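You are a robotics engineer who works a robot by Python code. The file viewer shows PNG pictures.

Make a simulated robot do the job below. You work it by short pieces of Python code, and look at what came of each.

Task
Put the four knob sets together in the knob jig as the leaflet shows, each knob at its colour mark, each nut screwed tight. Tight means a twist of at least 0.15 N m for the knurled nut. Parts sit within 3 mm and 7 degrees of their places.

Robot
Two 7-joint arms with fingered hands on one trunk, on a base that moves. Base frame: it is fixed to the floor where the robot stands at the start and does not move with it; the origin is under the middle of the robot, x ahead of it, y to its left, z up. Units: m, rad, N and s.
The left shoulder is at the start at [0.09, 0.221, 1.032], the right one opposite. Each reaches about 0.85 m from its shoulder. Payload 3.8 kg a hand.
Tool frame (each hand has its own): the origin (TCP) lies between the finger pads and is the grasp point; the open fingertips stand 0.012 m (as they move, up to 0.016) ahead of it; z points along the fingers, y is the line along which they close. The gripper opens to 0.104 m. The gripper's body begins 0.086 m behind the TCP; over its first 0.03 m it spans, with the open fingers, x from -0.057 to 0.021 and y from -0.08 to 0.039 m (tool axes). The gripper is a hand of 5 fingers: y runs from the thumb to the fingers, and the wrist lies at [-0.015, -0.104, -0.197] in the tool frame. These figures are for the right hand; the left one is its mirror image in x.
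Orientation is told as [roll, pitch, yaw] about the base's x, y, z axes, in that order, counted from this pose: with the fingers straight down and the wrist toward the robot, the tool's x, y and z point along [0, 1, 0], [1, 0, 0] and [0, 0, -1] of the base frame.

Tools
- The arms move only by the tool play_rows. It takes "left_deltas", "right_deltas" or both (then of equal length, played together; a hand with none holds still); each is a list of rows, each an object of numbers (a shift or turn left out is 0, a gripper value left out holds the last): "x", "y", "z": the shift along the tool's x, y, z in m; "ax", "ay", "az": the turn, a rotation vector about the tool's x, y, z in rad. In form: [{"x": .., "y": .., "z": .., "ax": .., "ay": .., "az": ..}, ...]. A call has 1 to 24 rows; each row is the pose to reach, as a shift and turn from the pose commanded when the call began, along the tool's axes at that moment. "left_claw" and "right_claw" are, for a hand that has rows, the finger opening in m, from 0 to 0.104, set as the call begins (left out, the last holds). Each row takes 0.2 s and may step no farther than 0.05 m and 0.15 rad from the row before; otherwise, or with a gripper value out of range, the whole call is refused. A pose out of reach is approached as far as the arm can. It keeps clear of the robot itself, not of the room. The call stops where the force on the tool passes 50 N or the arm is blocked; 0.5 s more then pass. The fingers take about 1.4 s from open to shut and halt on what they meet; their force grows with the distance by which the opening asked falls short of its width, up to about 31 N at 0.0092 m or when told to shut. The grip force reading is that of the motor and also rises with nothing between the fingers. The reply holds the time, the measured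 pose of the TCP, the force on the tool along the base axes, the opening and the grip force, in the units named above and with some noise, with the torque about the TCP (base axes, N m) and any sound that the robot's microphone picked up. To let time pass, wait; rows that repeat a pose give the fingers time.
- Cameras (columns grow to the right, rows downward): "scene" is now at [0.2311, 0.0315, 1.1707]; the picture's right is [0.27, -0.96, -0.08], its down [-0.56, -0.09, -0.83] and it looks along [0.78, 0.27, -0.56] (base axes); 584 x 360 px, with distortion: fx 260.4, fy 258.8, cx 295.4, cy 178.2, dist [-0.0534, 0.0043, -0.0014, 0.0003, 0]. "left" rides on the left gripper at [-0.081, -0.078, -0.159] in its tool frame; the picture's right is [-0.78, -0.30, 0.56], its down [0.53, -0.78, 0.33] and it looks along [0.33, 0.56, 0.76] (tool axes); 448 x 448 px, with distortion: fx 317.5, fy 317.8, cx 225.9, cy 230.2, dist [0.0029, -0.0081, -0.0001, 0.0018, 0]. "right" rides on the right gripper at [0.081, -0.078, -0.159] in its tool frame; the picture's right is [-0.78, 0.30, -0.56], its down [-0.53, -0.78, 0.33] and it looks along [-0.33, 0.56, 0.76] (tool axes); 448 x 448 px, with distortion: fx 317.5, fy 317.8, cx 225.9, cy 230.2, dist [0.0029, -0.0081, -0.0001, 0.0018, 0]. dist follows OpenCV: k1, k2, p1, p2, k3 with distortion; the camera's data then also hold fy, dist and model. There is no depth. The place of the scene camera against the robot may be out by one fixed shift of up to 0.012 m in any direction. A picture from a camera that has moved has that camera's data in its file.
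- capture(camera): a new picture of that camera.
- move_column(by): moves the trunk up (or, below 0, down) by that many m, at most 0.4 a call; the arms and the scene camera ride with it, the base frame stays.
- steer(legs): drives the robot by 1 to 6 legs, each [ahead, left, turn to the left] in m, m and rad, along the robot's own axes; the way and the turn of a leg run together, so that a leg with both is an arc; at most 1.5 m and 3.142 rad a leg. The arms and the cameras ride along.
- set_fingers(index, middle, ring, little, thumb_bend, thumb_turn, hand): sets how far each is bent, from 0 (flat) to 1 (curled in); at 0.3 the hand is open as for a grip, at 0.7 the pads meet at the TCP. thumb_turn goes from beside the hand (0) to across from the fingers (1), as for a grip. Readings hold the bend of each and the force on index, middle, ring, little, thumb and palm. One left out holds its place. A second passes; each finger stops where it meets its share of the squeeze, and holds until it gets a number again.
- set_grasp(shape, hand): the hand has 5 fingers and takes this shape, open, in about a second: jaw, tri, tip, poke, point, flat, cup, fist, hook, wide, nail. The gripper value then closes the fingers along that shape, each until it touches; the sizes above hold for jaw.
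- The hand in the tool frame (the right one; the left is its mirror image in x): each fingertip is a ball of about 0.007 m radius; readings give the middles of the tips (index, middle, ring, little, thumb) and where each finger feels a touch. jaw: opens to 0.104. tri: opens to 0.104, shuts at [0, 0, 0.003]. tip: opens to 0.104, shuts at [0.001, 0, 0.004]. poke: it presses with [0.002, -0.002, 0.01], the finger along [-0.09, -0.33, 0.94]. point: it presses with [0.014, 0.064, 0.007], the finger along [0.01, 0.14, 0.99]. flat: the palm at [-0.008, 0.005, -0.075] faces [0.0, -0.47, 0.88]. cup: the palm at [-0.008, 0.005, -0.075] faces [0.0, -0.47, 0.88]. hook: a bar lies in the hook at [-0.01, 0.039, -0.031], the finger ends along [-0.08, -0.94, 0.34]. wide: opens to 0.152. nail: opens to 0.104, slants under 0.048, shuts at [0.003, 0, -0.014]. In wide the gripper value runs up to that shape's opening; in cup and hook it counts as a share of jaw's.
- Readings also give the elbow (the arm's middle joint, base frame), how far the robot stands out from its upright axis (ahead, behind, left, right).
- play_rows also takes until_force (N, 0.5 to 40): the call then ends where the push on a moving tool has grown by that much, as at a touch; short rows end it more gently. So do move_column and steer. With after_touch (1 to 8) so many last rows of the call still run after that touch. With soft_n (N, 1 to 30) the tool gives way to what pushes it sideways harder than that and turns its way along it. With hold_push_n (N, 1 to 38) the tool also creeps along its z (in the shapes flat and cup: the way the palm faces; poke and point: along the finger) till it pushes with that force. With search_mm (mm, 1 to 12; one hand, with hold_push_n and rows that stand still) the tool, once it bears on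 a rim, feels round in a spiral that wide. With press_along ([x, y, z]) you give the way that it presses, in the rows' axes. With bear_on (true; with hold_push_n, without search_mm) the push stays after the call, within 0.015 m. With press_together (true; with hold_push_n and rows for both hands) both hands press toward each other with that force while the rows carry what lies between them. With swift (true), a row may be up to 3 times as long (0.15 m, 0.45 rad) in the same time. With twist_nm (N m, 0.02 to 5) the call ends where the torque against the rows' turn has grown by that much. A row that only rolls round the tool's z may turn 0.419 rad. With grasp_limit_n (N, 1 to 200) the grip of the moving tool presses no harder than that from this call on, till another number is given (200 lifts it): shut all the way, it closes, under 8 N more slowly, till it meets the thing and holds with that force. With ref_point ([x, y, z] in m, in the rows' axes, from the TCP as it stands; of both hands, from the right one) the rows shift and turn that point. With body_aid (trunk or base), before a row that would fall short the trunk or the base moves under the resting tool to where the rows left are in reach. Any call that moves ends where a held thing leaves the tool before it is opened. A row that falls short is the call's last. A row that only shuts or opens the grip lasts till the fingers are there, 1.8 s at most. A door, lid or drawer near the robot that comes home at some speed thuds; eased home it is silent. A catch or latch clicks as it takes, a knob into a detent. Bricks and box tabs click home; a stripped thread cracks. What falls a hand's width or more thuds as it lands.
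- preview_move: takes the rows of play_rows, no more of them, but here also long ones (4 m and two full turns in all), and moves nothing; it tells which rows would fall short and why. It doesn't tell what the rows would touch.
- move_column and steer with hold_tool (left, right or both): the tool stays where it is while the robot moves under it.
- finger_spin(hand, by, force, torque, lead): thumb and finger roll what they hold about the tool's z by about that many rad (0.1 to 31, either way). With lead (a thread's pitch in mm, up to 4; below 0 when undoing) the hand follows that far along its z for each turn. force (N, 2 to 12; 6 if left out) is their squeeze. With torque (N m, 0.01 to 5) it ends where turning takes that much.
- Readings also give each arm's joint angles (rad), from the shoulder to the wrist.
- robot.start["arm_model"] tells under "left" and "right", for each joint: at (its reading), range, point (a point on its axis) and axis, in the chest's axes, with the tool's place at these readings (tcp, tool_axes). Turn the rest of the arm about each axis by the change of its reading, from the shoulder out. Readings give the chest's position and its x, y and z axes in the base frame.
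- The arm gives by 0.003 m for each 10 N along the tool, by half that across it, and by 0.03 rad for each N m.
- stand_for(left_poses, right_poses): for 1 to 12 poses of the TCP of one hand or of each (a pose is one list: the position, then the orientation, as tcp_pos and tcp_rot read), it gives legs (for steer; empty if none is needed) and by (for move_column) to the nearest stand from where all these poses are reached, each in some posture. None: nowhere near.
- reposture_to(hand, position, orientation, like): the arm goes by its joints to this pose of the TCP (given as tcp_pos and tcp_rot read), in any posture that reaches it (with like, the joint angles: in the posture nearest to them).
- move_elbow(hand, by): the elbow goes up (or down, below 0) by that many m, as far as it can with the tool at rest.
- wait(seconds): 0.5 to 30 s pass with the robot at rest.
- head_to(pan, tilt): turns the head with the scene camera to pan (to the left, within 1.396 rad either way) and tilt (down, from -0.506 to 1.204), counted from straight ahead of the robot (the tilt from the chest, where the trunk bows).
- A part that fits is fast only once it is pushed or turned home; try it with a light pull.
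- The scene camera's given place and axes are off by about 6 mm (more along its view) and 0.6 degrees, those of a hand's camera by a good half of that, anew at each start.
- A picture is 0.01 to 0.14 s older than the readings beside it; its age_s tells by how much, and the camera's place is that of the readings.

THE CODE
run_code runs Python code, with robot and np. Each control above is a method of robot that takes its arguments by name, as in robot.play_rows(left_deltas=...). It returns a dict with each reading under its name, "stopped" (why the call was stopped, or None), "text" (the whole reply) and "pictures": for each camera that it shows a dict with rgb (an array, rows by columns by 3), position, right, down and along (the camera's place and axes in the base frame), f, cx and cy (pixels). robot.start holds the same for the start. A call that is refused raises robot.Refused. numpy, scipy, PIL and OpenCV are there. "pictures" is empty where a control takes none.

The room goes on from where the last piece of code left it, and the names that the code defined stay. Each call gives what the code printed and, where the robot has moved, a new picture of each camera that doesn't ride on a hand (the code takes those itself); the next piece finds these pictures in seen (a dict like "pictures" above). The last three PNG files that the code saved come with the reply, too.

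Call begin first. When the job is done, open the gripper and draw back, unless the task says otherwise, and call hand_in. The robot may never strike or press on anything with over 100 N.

Request:
begin()

```text
The code runs in /workdir/runs/start0.
time_s: 0.0
left_tcp_pos: [0.5002, 0.1996, 1.113]
left_tcp_rot: [0.001, 0.001, 0.0]
left_force: [1.3, -0.2, 0.1]
left_moment: [-0.01, -0.03, 0.0]
left_width: 0.1039
left_finger_force: 0.0
left_shape: jaw
left_bend: [0.3, 0.3, 0.3, 0.3, 0.3, 0.97]
left_finger forces: [0.1, 0.1, 0.0, 0.1, 0.1, 0.1]
left_fingertips: [[-0.0062, 0.0585, 0.0029], [0.0112, 0.0588, 0.004], [0.0276, 0.0605, -0.0009], [0.0427, 0.0577, -0.0192], [-0.0006, -0.0587, 0.0019]]
left_joint angles: [1.953, 0.824, -0.784, 1.88, 1.306, -2.011, 0.848]
left_elbow: [0.3029, 0.4202, 1.0755]
right_tcp_pos: [0.4819, -0.2802, 1.0673]
right_tcp_rot: [0.0, 0.001, 0.001]
right_force: [1.1, 1.2, -0.4]
right_moment: [0.02, 0.01, 0.03]
right_width: 0.1037
right_finger_force: 0.0
right_shape: jaw
right_bend: [0.3, 0.3, 0.3, 0.3, 0.3, 0.97]
right_finger forces: [0.0, 0.0, 0.0, 0.1, 0.0, 0.0]
right_fingertips: [[0.0062, 0.0579, 0.003], [-0.0108, 0.0579, 0.0037], [-0.0283, 0.0592, -0.0003], [-0.0431, 0.0572, -0.0193], [-0.0003, -0.0596, 0.0015]]
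right_joint angles: [0.288, 2.037, 0.543, 2.04, 1.841, -1.274, 0.693]
right_elbow: [0.1147, -0.4754, 1.1757]
trunk travel left (down, up): [-0.125, 0.331]
robot x, y, heading: [-0.002, 0.0001, -0.0]
stands out: [0.577, 0.327, 0.501, 0.554]
chest position: [0.0514, 0.001, 1.0436]
chest axes: [[0.9593, 0.0, -0.2825], [0.0, 1.0, 0.0], [0.2825, 0.0, 0.9593]]
head pan, tilt: [0.29, 0.319]
at 0 s; pictures: scene
```

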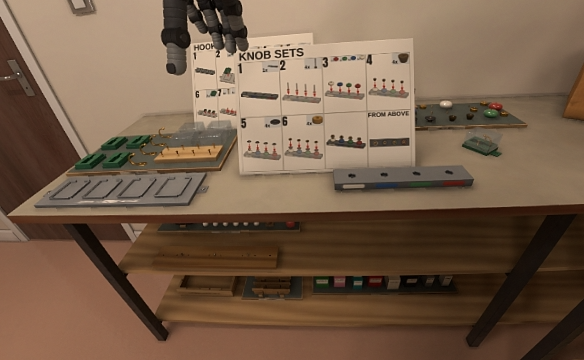

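```python
import numpy as np, cv2
from PIL import Image
print(robot.start.keys())
for k,v in robot.start.items():
    if k not in('pictures','text'): print(k,v)
p=robot.start['pictures']['scene']
print({k:v for k,v in p.items() if k!='rgb'})
def save(rgb,name,s=3,box=None):
    im=Image.fromarray(rgb)
    if box: im=im.crop(box)
    im=im.resize((int(im.width*s),int(im.height*s)),Image.LANCZOS); im.save(name)
save(p['rgb'],'a.png',3)
save(p['rgb'],'b.png',6,(230,30,430,180))
```

```text
dict_keys(['stopped', 'text', 'time_s', 'left_tcp_pos', 'left_tcp_rot', 'left_force', 'left_moment', 'left_width', 'left_finger_force', 'left_shape', 'left_bend', 'left_finger forces', 'left_fingertips', 'left_joint angles', 'left_elbow', 'right_tcp_pos', 'right_tcp_rot', 'right_force', 'right_moment', 'right_width', 'right_finger_force', 'right_shape', 'right_bend', 'right_finger forces', 'right_fingertips', 'right_joint angles', 'right_elbow', 'trunk travel left (down, up)', 'robot x, y, heading', 'stands out', 'chest position', 'chest axes', 'head pan, tilt', 'pictures', 'arm_model'])
stopped None
time_s 0.0
left_tcp_pos [0.5002, 0.1996, 1.113]
left_tcp_rot [0.001, 0.001, 0.0]
left_force [1.3, -0.2, 0.1]
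left_moment [-0.01, -0.03, 0.0]
left_width 0.1039
left_finger_force 0.0
left_shape jaw
left_bend [0.3, 0.3, 0.3, 0.3, 0.3, 0.97]
left_finger forces [0.1, 0.1, 0.0, 0.1, 0.1, 0.1]
left_fingertips [[-0.0062, 0.0585, 0.0029], [0.0112, 0.0588, 0.004], [0.0276, 0.0605, -0.0009], [0.0427, 0.0577, -0.0192], [-0.0006, -0.0587, 0.0019]]
left_joint angles [1.953, 0.824, -0.784, 1.88, 1.306, -2.011, 0.848]
left_elbow [0.3029, 0.4202, 1.0755]
right_tcp_pos [0.4819, -0.2802, 1.0673]
right_tcp_rot [0.0, 0.001, 0.001]
right_force [1.1, 1.2, -0.4]
right_moment [0.02, 0.01, 0.03]
right_width 0.1037
right_finger_force 0.0
right_shape jaw
right_bend [0.3, 0.3, 0.3, 0.3, 0.3, 0.97]
right_finger forces [0.0, 0.0, 0.0, 0.1, 0.0, 0.0]
right_fingertips [[0.0062, 0.0579, 0.003], [-0.0108, 0.0579, 0.0037], [-0.0283, 0.0592, -0.0003], [-0.0431, 0.0572, -0.0193], [-0.0003, -0.0596, 0.0015]]
right_joint angles [0.288, 2.037, 0.543, 2.04, 1.841, -1.274, 0.693]
right_elbow [0.1147, -0.4754, 1.1757]
trunk travel left (down, up) [-0.125, 0.331]
robot x, y, heading [-0.002, 0.0001, -0.0]
stands out [0.577, 0.327, 0.501, 0.554]
chest position [0.0514, 0.001, 1.0436]
chest axes [[0.9593, 0.0, -0.2825], [0.0, 1.0, 0.0], [0.2825, 0.0, 0.9593]]
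head pan, tilt [0.29, 0.319]
arm_model {'left': {'at': [1.95233, 0.82467, -0.78313, 1.87955, 1.30586, -2.0101, 0.8491], 'range': [[-1.15192, 2.96706], [-0.40143, 2.56563], [-2.56563, 2.56563], [0.03491, 2.51327], [-2.86234, 2.86234], [-2.00713, 2.00713], [-3.00197, 3.00197]], 'point': [[0.0396, 0.1521, 0.0002], [0.0396, 0.2211, 0.0002], [0.0948, 0.2855, 0.0223], [0.23, 0.4214, 0.0992], [0.2513, 0.3665, 0.191], [0.2546, 0.2149, 0.3546], [0.2988, 0.2149, 0.3218]], 'axis': [[0.0, -1.0, 0.0], [-0.3726, 0.0, 0.928], [-0.63, -0.7343, -0.2529], [0.7458, -0.4811, -0.4608], [-0.015, 0.6794, -0.7336], [-0.4475, -0.6607, -0.6027], [-0.8029, 0.0, 0.5961]], 'slides': [False, False, False, False, False, False, False], 'tcp': [0.4105, 0.1999, 0.1949], 'tool_axes': [[0.0, 1.0, 0.0], [0.9593, 0.0, 0.2825], [0.2825, 0.0, -0.9593]]}, 'right': {'at': [0.28833, 2.03697, 0.5428, 2.04064, 1.84097, -1.27444, 0.69359], 'range': [[-1.15192, 2.96706], [-0.40143, 2.56563], [-2.56563, 2.56563], [0.03491, 2.51327], [-2.86234, 2.86234], [-2.00713, 2.00713], [-3.00197, 3.00197]], 'point': [[0.0396, -0.1521, 0.0002], [0.0396, -0.2211, 0.0002], [0.0284, -0.2993, 0.0379], [0.0227, -0.4751, 0.1463], [0.0991, -0.4313, 0.2106], [0.2492, -0.295, 0.3035], [0.2934, -0.295, 0.2707]], 'axis': [[0.0, -1.0, 0.0], [-0.9586, 0.0, -0.2846], [-0.1279, -0.8933, 0.431], [-0.7128, 0.3849, 0.5863], [0.6728, 0.6114, 0.4166], [0.3812, -0.769, 0.5131], [0.8029, 0.0002, -0.5961]], 'slides': [False, False, False, False, False, False, False], 'tcp': [0.4051, -0.2799, 0.1438], 'tool_axes': [[-0.0001, 1.0, 0.0002], [0.9593, 0.0001, 0.2825], [0.2825, 0.0002, -0.9593]]}}
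{'position': array([0.2311, 0.0315, 1.1707]), 'right': array([ 0.2745, -0.9582, -0.0809]), 'down': array([-0.5566, -0.0898, -0.8259]), 'along': array([ 0.7841,  0.2718, -0.558 ]), 'f': 260.4, 'cx': 295.4, 'cy': 178.2, 'fy': 258.8, 'dist': array([-0.0534,  0.0043, -0.0014,  0.0003,  0.    ]), 'model': 'radial', 'age_s': 0.033}
at 0 s; pictures: a.png, b.png
```

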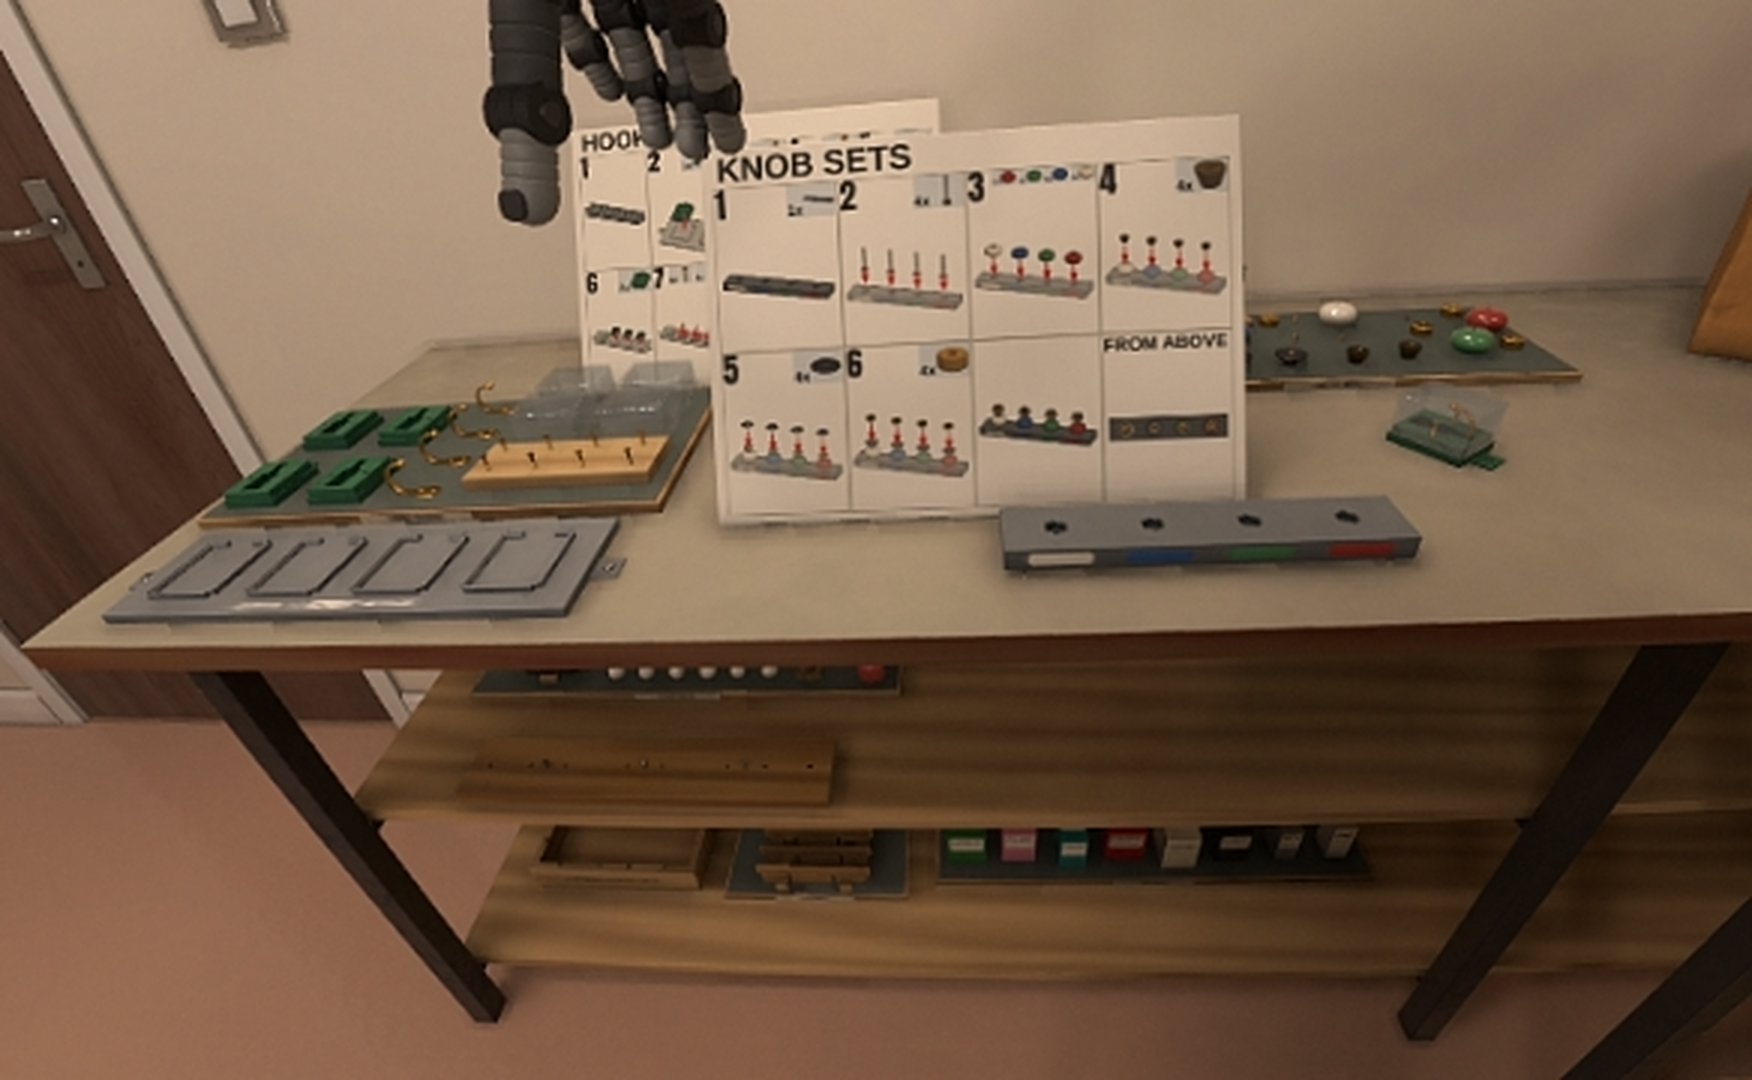

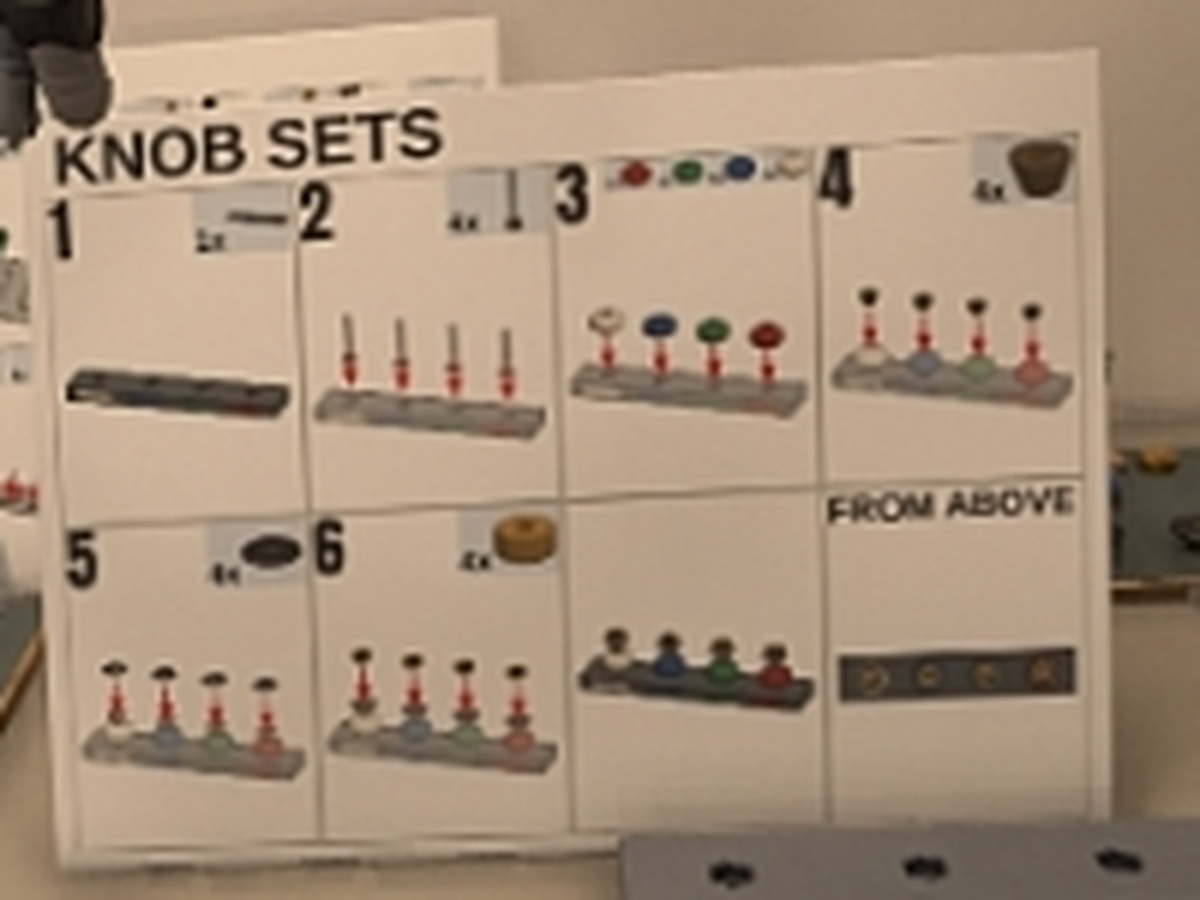

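```python
from scipy.spatial.transform import Rotation as Rot
R0=np.array([[0,1,0],[1,0,0],[0,0,-1]],float).T
def rpy2R(r): return Rot.from_euler('xyz',r).as_matrix()@R0
def R2rpy(R): return Rot.from_matrix(R@R0.T).as_euler('xyz')
def Kof(p): return np.array([[p['f'],0,p['cx']],[0,p.get('fy',p['f']),p['cy']],[0,0,1]])
def Rc(p): return np.array([p['right'],p['down'],p['along']]).T
def ray(p,u,v):
    n=cv2.undistortPoints(np.array([[[u,v]]],float),Kof(p),np.array(p['dist'],float))[0,0]
    d=Rc(p)@np.array([n[0],n[1],1.]); return np.array(p['position']),d/np.linalg.norm(d)
def onz(p,u,v,z):
    o,d=ray(p,u,v); return o+d*(z-o[2])/d[2]
def proj(p,X):
    X=np.atleast_2d(np.array(X,float)); Xc=(X-p['position'])@Rc(p)
    return cv2.projectPoints(Xc,np.zeros(3),np.zeros(3),Kof(p),np.array(p['dist'],float))[0][:,0]
def tri(obs):
    A=np.zeros((3,3));b=np.zeros(3);rs=[]
    for p,u,v in obs:
        o,d=ray(p,u,v);M=np.eye(3)-np.outer(d,d);A+=M;b+=M@o;rs.append((o,M))
    X=np.linalg.solve(A,b); return X,[round(float(np.linalg.norm(M@(X-o))),4) for o,M in rs]
np.set_printoptions(precision=4,suppress=True)
P={}
P['s0']=robot.start['pictures']['scene']
r=robot.head_to(pan=-0.3,tilt=0.35)
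print(r['text'])
for c in('left','right','scene'):
    r=robot.capture(camera=c); P[c+'1']=r['pictures'][c]; save(P[c+'1']['rgb'],c+'.png',2.5)
print(r.keys())
```

```text
time_s: 1.4
left_tcp_pos: [0.5002, 0.1996, 1.113]
left_tcp_rot: [0.001, 0.001, 0.0]
left_force: [0.5, 0.5, 0.6]
left_moment: [-0.01, 0.02, -0.04]
left_width: 0.1039
left_finger_force: 0.0
left_shape: jaw
left_bend: [0.3, 0.3, 0.3, 0.3, 0.3, 0.97]
left_finger forces: [0.0, 0.1, 0.0, 0.0, 0.0, 0.0]
left_fingertips: [[-0.0062, 0.0585, 0.0029], [0.0112, 0.0588, 0.004], [0.0276, 0.0605, -0.0009], [0.0427, 0.0577, -0.0192], [-0.0006, -0.0587, 0.0019]]
left_joint angles: [1.953, 0.824, -0.784, 1.88, 1.306, -2.011, 0.848]
left_elbow: [0.3029, 0.4202, 1.0755]
right_tcp_pos: [0.4819, -0.2802, 1.0673]
right_tcp_rot: [0.0, 0.001, 0.001]
right_force: [-0.5, 0.1, -0.8]
right_moment: [-0.04, 0.0, -0.01]
right_width: 0.1037
right_finger_force: 0.0
right_shape: jaw
right_bend: [0.3, 0.3, 0.3, 0.3, 0.3, 0.97]
right_finger forces: [0.0, 0.0, 0.0, 0.0, 0.0, 0.0]
right_fingertips: [[0.0062, 0.0579, 0.003], [-0.0108, 0.0579, 0.0037], [-0.0283, 0.0592, -0.0003], [-0.0431, 0.0572, -0.0193], [-0.0003, -0.0596, 0.0015]]
right_joint angles: [0.288, 2.037, 0.543, 2.04, 1.841, -1.274, 0.693]
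right_elbow: [0.1147, -0.4754, 1.1757]
trunk travel left (down, up): [-0.125, 0.331]
robot x, y, heading: [-0.002, 0.0001, -0.0]
stands out: [0.577, 0.327, 0.501, 0.554]
chest position: [0.0513, 0.001, 1.0436]
chest axes: [[0.9593, 0.0, -0.2825], [0.0, 1.0, 0.0], [0.2825, 0.0, 0.9593]]
head pan, tilt: [-0.302, 0.349]
dict_keys(['stopped', 'text', 'taken', 'pictures'])
at 1 s; pictures: scene, left.png, right.png, scene.png
```

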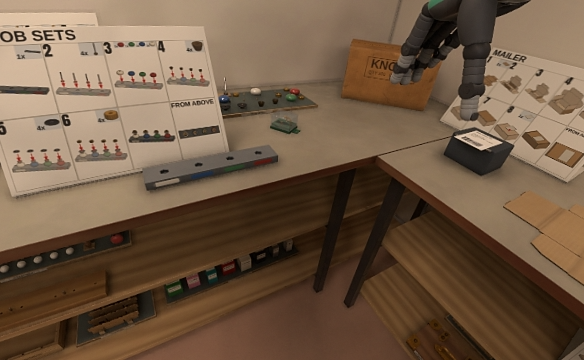

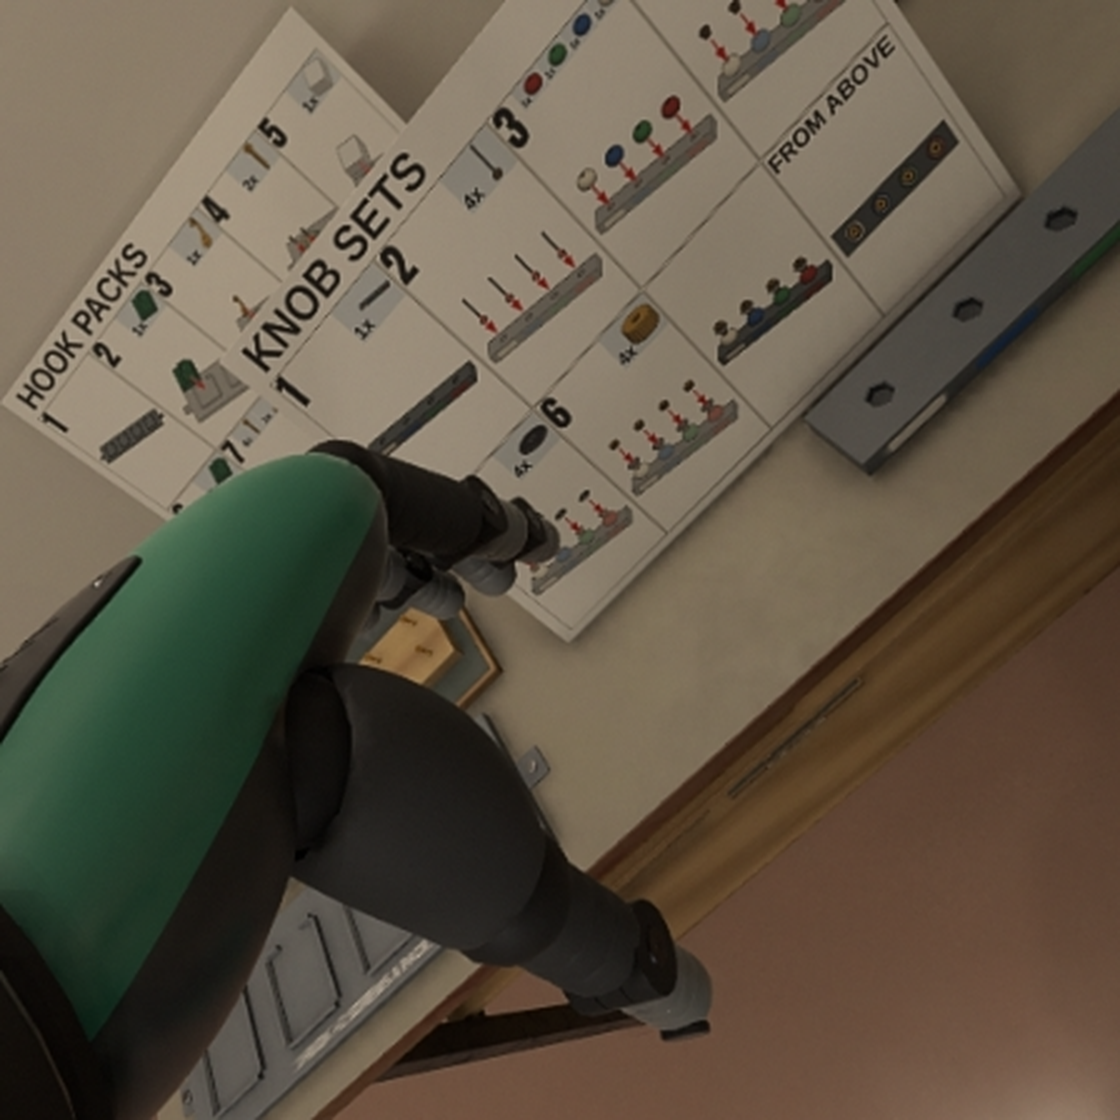

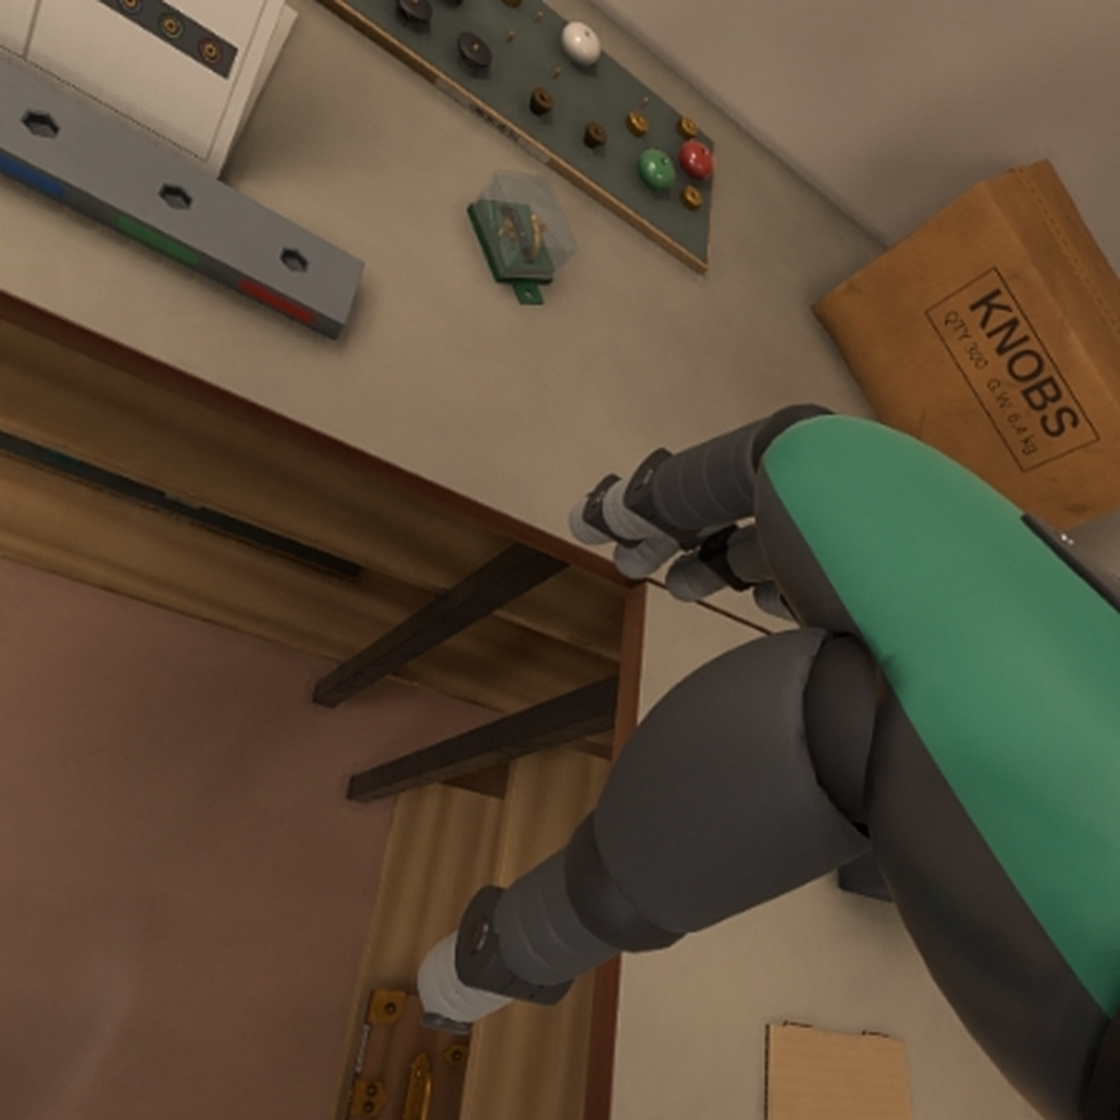

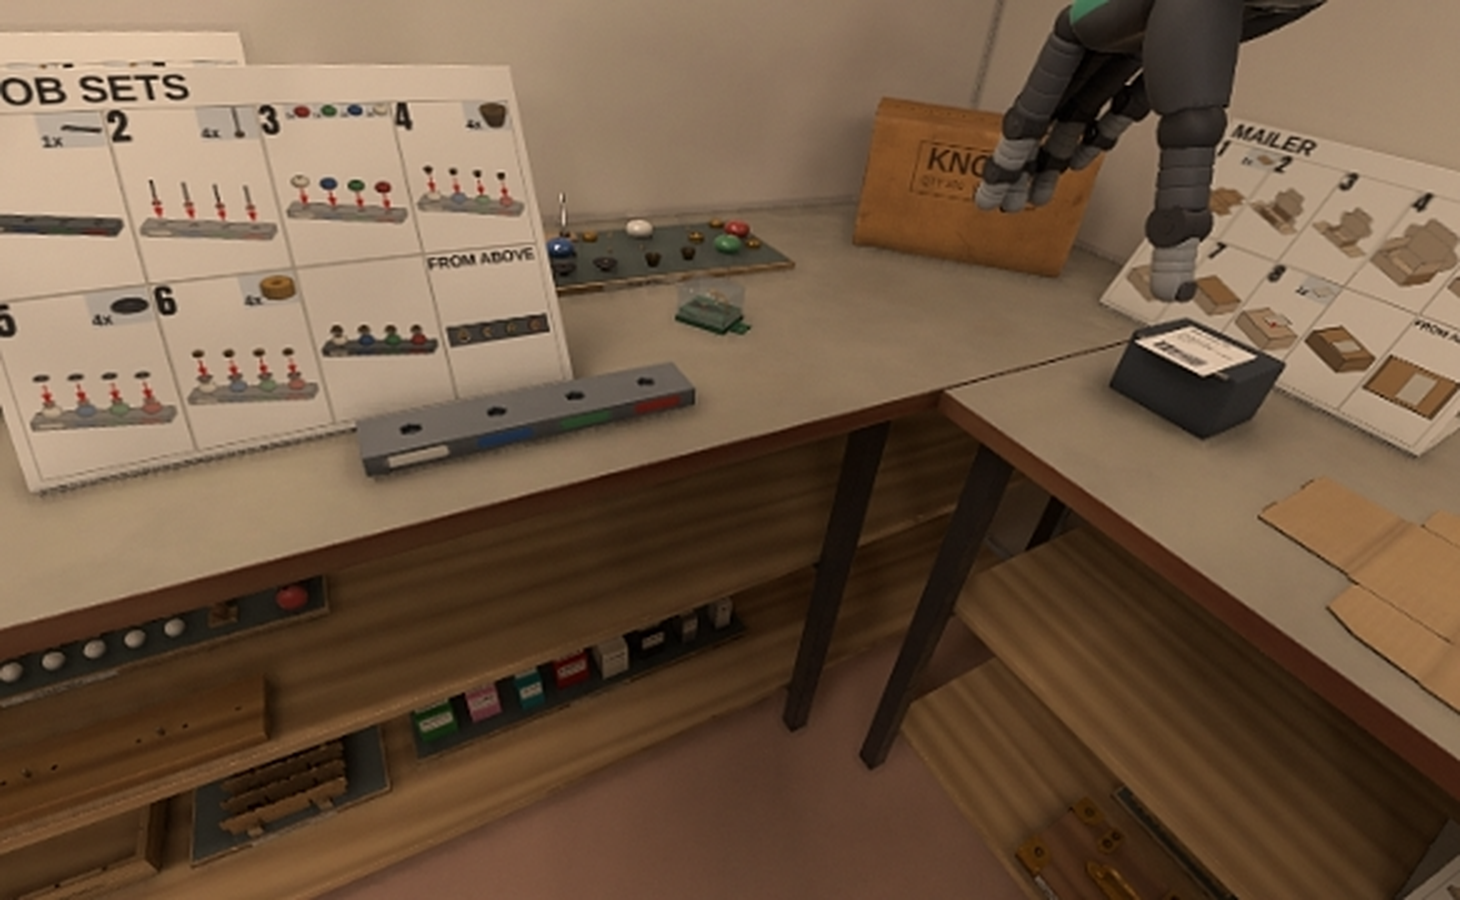

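```python
def ob(name,X,Y,s,off=(0,0)): return (P[name],(X+.5)/s-.5+off[0],(Y+.5)/s-.5+off[1])
print('white',tri([ob('s0',1055,526,3),ob('scene1',411,428,2.5),ob('left1',879,393,2.5)]))
print('blue',tri([ob('s0',1152,523,3),ob('scene1',497,411,2.5),ob('left1',967,308,2.5),ob('right1',41,123,2.5)]))
print('green',tri([ob('s0',1249,520,3),ob('scene1',574,395,2.5),ob('left1',1061,217,2.5),ob('right1',176,195,2.5)]))
print('red',tri([ob('s0',1347,516,3),ob('scene1',646,381,2.5),ob('right1',293,260,2.5)]))
print('wknob',tri([ob('s0',1337,313,3),ob('scene1',639,228,2.5),ob('right1',580,44,2.5)]))
print('gknob',tri([ob('s0',1473,340,3),ob('scene1',728,243,2.5),ob('right1',655,169,2.5)]))
print('tray corner',tri([ob('s0',1580,378,3),ob('scene1',794,266,2.5),ob('right1',706,271,2.5)]))
print('leaf bl',tri([ob('s0',720,525,3),ob('scene1',30,492,2.5),ob('left1',570,641,2.5)]))
print('leaf tr',tri([ob('s0',1239,115,3),ob('scene1',510,66,2.5)]))
print('leaf tl',tri([ob('s0',708,150,3),ob('left1',222,360,2.5)]))
print('jig fr bottom',tri([ob('s0',1419,557,3),ob('scene1',694,404,2.5),ob('right1',336,338,2.5)]))
print('table joint',tri([ob('scene1',943,391,2.5),ob('right1',647,580,2.5)]))
```

```text
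white (array([0.7073, 0.0723, 0.8556]), [0.0037, 0.0022, 0.0018])
blue (array([0.7307, 0.0047, 0.8464]), [0.0037, 0.0058, 0.0042, 0.0057])
green (array([ 0.7454, -0.0615,  0.847 ]), [0.0046, 0.0058, 0.0052, 0.005])
red (array([ 0.7489, -0.1287,  0.8562]), [0.0013, 0.0051, 0.0039])
wknob (array([ 1.1319, -0.1853,  0.8743]), [0.001, 0.0066, 0.0075])
gknob (array([ 1.0543, -0.2912,  0.8789]), [0.0013, 0.0051, 0.0042])
tray corner (array([ 1.027 , -0.3786,  0.8567]), [0.0019, 0.0034, 0.0017])
leaf bl (array([0.6799, 0.3224, 0.8496]), [0.0028, 0.0051, 0.0067])
leaf tr (array([ 0.8537, -0.0302,  1.1019]), [0.0012, 0.0012])
leaf tl (array([0.7738, 0.3244, 1.1039]), [0.0001, 0.0001])
jig fr bottom (array([ 0.7314, -0.1722,  0.8396]), [0.0042, 0.0055, 0.0015])
table joint (array([ 0.7165, -0.4248,  0.8423]), [0.0027, 0.0027])
at 1 s; pictures: none, as the robot has not moved
```

```python
def brief(r,h=('left','right')):
    print('t',r.get('time_s'),'stopped',r.get('stopped'))
    for s in h:
        print(s,r[s+'_tcp_pos'],r[s+'_tcp_rot'],'F',r[s+'_force'],'M',r[s+'_moment'],'w',r[s+'_width'],'ff',r[s+'_finger_force'],'elbow',r[s+'_elbow'])
    print('base',r['robot x, y, heading'],'chest',r['chest position'],r['chest axes'][0],'out',r['stands out'],'trunk',r['trunk travel left (down, up)'])
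r=robot.move_column(by=0.3); brief(r)
r=robot.head_to(pan=-0.1,tilt=0.6); print(r['head pan, tilt'])
for c in('left','right','scene'):
    r=robot.capture(camera=c); P[c+'2']=r['pictures'][c]; save(P[c+'2']['rgb'],c+'.png',2.5)
```

```text
t 5.7 stopped None
left [0.5014, 0.1998, 1.4123] [-0.001, 0.003, -0.001] F [0.0, -0.3, 0.5] M [-0.01, -0.03, 0.0] w 0.1039 ff 0.0 elbow [0.2549, 0.3811, 1.364]
right [0.4828, -0.2787, 1.3639] [0.002, 0.004, 0.001] F [0.0, 0.8, -0.2] M [0.01, -0.01, 0.02] w 0.1037 ff 0.1 elbow [0.0861, -0.4411, 1.5364]
base [-0.002, 0.0001, -0.0] chest [-0.0286, 0.0007, 1.3532] [1.0, 0.0, -0.0041] out [0.577, 0.327, 0.459, 0.52] trunk [-0.425, 0.031]
[-0.101, 0.599]
at 7 s; pictures: scene, left.png, right.png, scene.png
```

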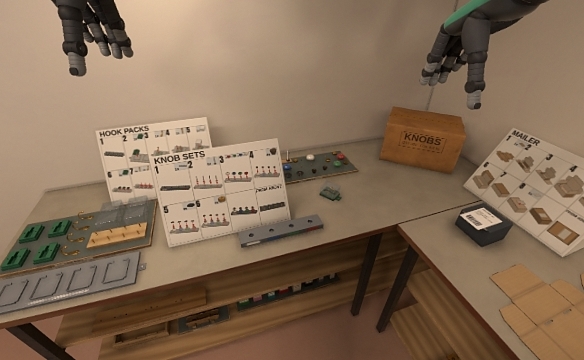

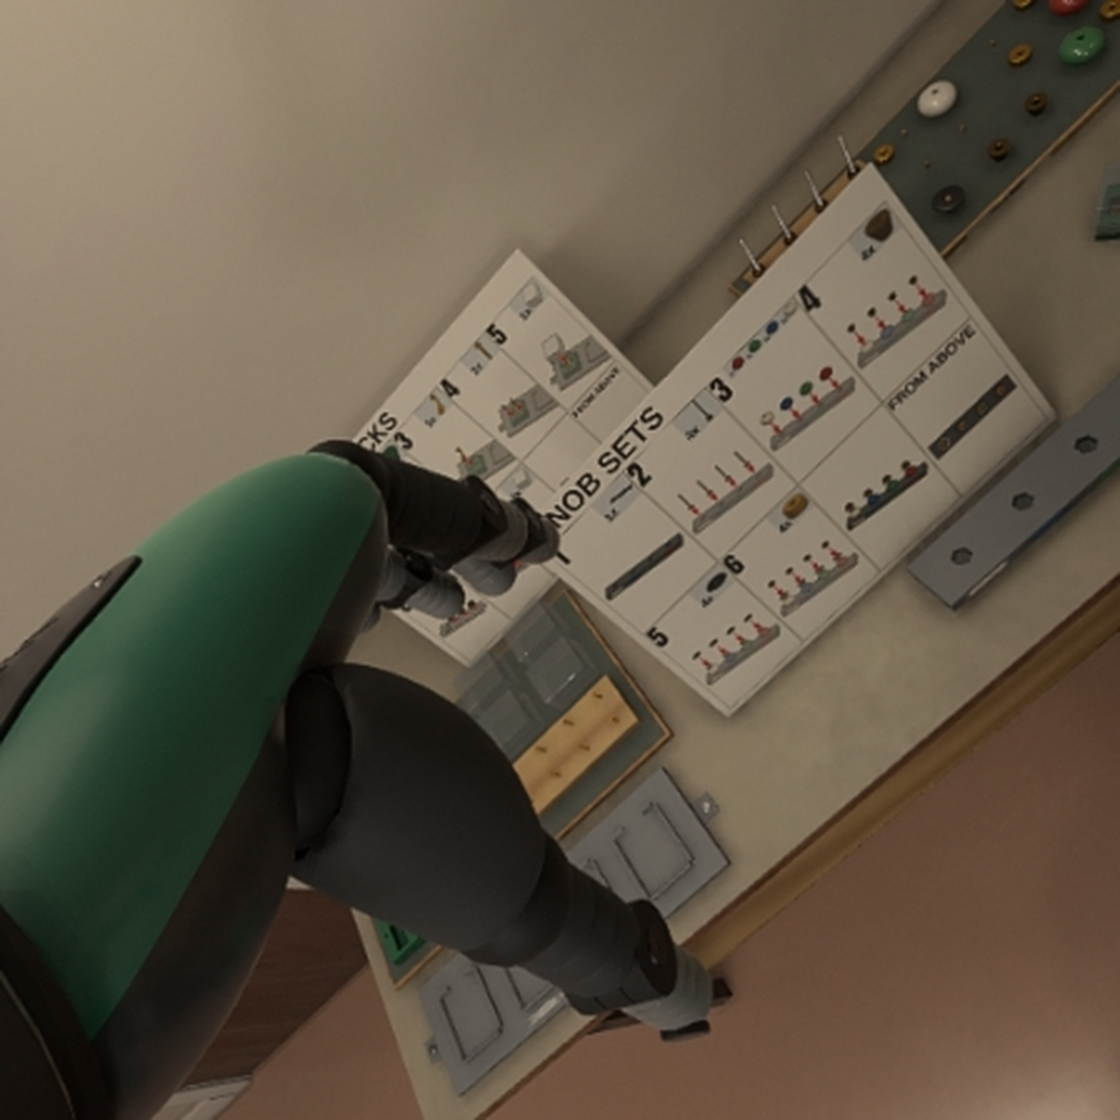

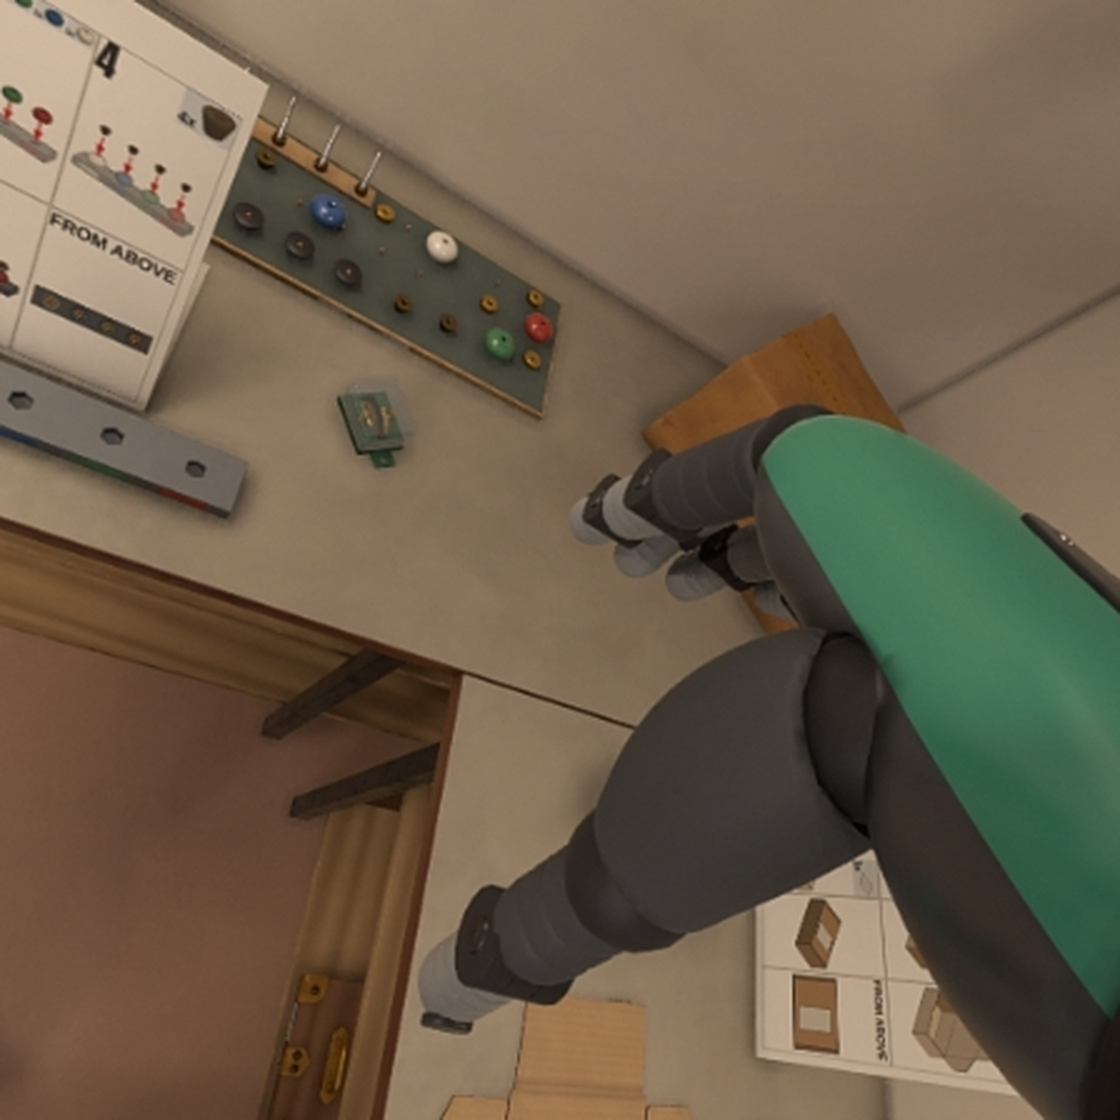

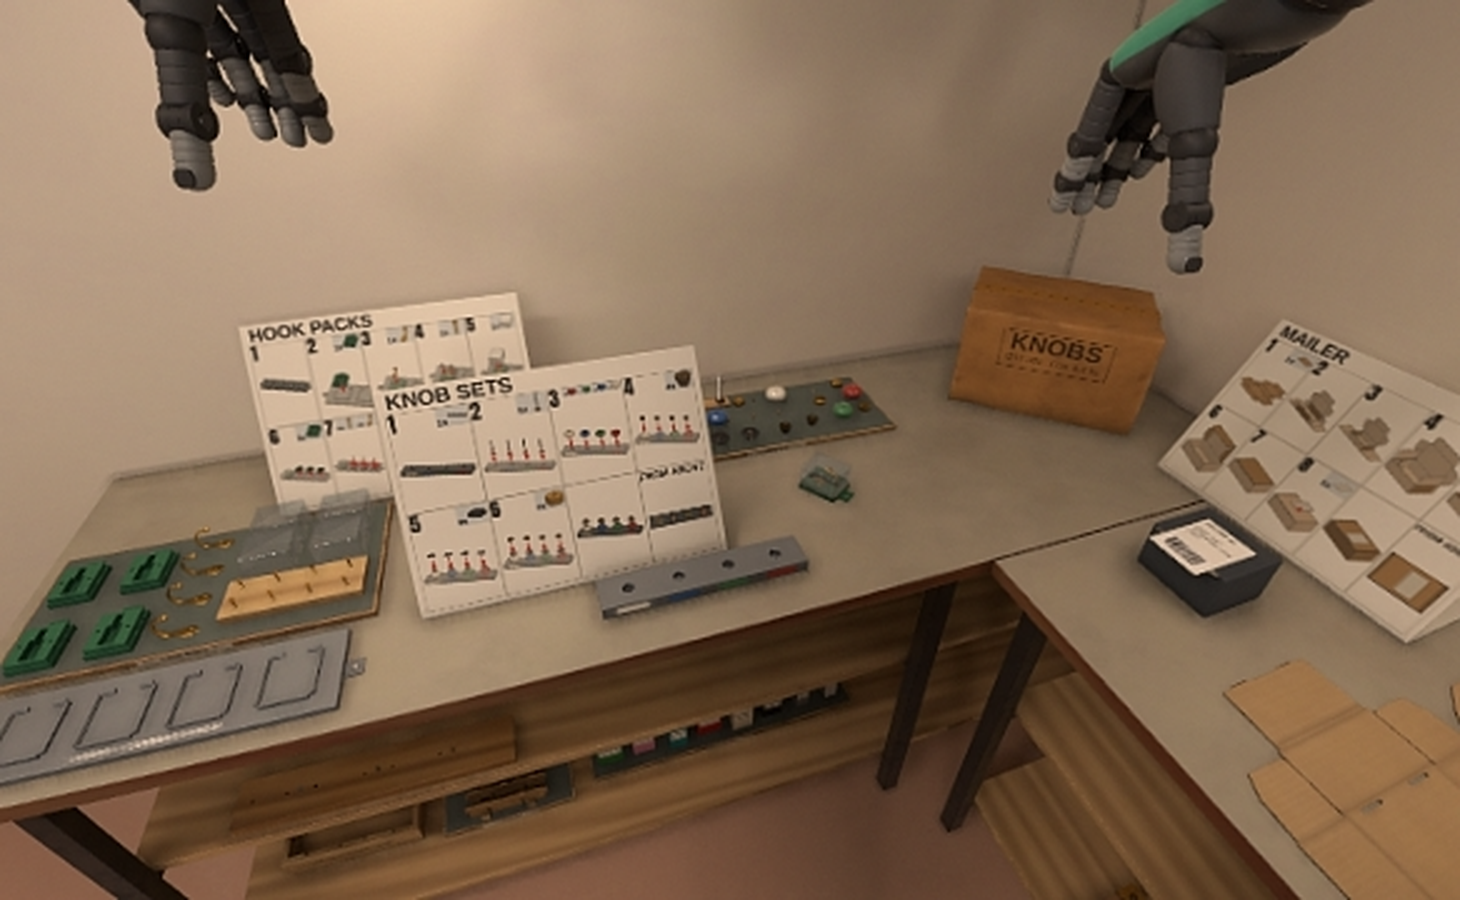

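```python
s=2.5
print('white',tri([ob('s0',1055,526,3),ob('left1',879,393,s),ob('left2',961,555,s),ob('scene2',628,588,s)]))
print('blue',tri([ob('left1',967,308,s),ob('right1',41,123,s),ob('left2',1022,501,s),ob('right2',20,399,s)]))
print('green',tri([ob('left1',1061,217,s),ob('right1',176,195,s),ob('left2',1085,443,s),ob('right2',112,435,s)]))
print('red',tri([ob('right1',293,260,s),ob('right2',195,468,s),ob('scene2',774,553,s)]))
print('wknob',tri([ob('right1',580,44,s),ob('left2',936,98,s),ob('right2',442,246,s)]))
print('gknob',tri([ob('right1',655,169,s),ob('left2',1081,46,s),ob('right2',500,343,s)]))
for a,b in[((840,136),(381,152)),((807,171),(338,124)),((774,205),(296,96))]:
    print('bolt top',tri([ob('left2',*a,s),ob('right2',*b,s)]))
for a,b in[((853,171),(361,190)),((821,205),(321,165)),((790,238),(279,139))]:
    print('bolt base',tri([ob('left2',*a,s),ob('right2',*b,s)]))
print('leaf tr',tri([ob('s0',1239,115,3),ob('left2',870,163,s),ob('right2',269,86,s)]))
print('leaf br',tri([ob('left1',1022,196,s),ob('left2',1057,418,s),ob('right2',136,407,s)]))
print('leaf bl',tri([ob('left1',570,641,s),ob('left2',729,715,s),ob('s0',720,525,3)]))
zt=0.835
print('edge',onz(*ob('left2',1120,566,s),zt),onz(*ob('left2',700,950,s),zt),onz(*ob('right2',0,518,s),zt),onz(*ob('right2',462,672,s),zt))
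print('edge2',onz(*ob('right2',398,1100,s),zt))
print('wall',onz(*ob('right2',720,358,s),zt),onz(*ob('right2',400,165,s),zt),onz(*ob('left2',640,325,s),zt))
print('tray',onz(*ob('right2',542,418,s),zt),onz(*ob('right2',560,303,s),zt+.008),onz(*ob('left2',730,290,s),zt+.008))
print('stand back',onz(*ob('right2',208,266,s),zt))
print('blister',onz(*ob('right2',370,420,s),zt+0.01))
```

```text
white (array([0.7205, 0.0725, 0.8453]), [0.0027, 0.0053, 0.0031, 0.0044])
blue (array([0.7401, 0.0058, 0.8328]), [0.0017, 0.0022, 0.004, 0.0014])
green (array([ 0.7567, -0.0614,  0.8321]), [0.0021, 0.0025, 0.0045, 0.0011])
red (array([ 0.7655, -0.1285,  0.8434]), [0.0059, 0.0004, 0.0056])
wknob (array([ 1.2116, -0.1911,  0.832 ]), [0.0036, 0.005, 0.0015])
gknob (array([ 1.1408, -0.3094,  0.832 ]), [0.0034, 0.0041, 0.0008])
bolt top (array([ 1.1949, -0.0827,  0.8951]), [0.0012, 0.0012])
bolt top (array([ 1.1786, -0.0345,  0.8999]), [0.0012, 0.0012])
bolt top (array([1.1717, 0.0122, 0.8979]), [0.0008, 0.0008])
bolt base (array([ 1.1965, -0.0827,  0.8367]), [0.0039, 0.0039])
bolt base (array([ 1.1858, -0.0347,  0.8366]), [0.0032, 0.0032])
bolt base (array([1.1742, 0.013 , 0.8373]), [0.0027, 0.0027])
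leaf tr (array([ 0.9293, -0.0333,  1.0894]), [0.0052, 0.0067, 0.0032])
leaf br (array([ 0.7952, -0.0606,  0.8254]), [0.0043, 0.004, 0.0022])
leaf bl (array([0.7003, 0.3313, 0.8311]), [0.0057, 0.005, 0.0061])
edge [ 0.6522 -0.0194  0.835 ] [0.5228 0.4486 0.835 ] [ 0.6448 -0.0418  0.835 ] [ 0.7357 -0.4338  0.835 ]
edge2 [ 0.3898 -0.5281  0.835 ]
wall [ 1.4115 -0.6118  0.835 ] [ 1.2726 -0.0969  0.835 ] [1.2235 0.2141 0.835 ]
tray [ 1.0796 -0.3968  0.835 ] [ 1.2572 -0.3498  0.843 ] [1.1648 0.1001 0.843 ]
stand back [ 0.9663 -0.0239  0.835 ]
blister [ 0.9187 -0.2299  0.845 ]
at 7 s; pictures: none, as the robot has not moved
```

```python
import time
r=robot.head_to(pan=0,tilt=1.2)
r=robot.capture(camera='scene'); P['scene3']=r['pictures']['scene']; save(P['scene3']['rgb'],'scene.png',2.5)
for pos in([1.2,-0.083,0.88],[1.17,0.06,0.88],[1.2,-0.33,0.83],[0.73,0.07,0.88]):
    print(pos,robot.stand_for(right_poses=[pos+[0,0,0.23]]))
```

```text
[1.2, -0.083, 0.88] {'stopped': None, 'text': 'legs: [[0.45, -0.075, 0.0], [0.0, 0.0, 0.524]]\nby: -0.3', 'legs': [[0.45, -0.075, 0.0], [0.0, 0.0, 0.524]], 'by': -0.3, 'pictures': {}}
[1.17, 0.06, 0.88] {'stopped': None, 'text': 'legs: [[0.45, -0.075, 0.0], [0.0, 0.0, 0.524]]\nby: -0.3', 'legs': [[0.45, -0.075, 0.0], [0.0, 0.0, 0.524]], 'by': -0.3, 'pictures': {}}
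[1.2, -0.33, 0.83] {'stopped': None, 'text': 'legs: [[0.45, -0.15, 0.0], [0.0, 0.0, 0.262]]\nby: -0.4', 'legs': [[0.45, -0.15, 0.0], [0.0, 0.0, 0.262]], 'by': -0.4, 'pictures': {}}
[0.73, 0.07, 0.88] {'stopped': None, 'text': 'legs: [[0.15, 0.075, 0.0]]\nby: -0.2', 'legs': [[0.15, 0.075, 0.0]], 'by': -0.2, 'pictures': {}}
at 8 s; pictures: scene, scene.png
```

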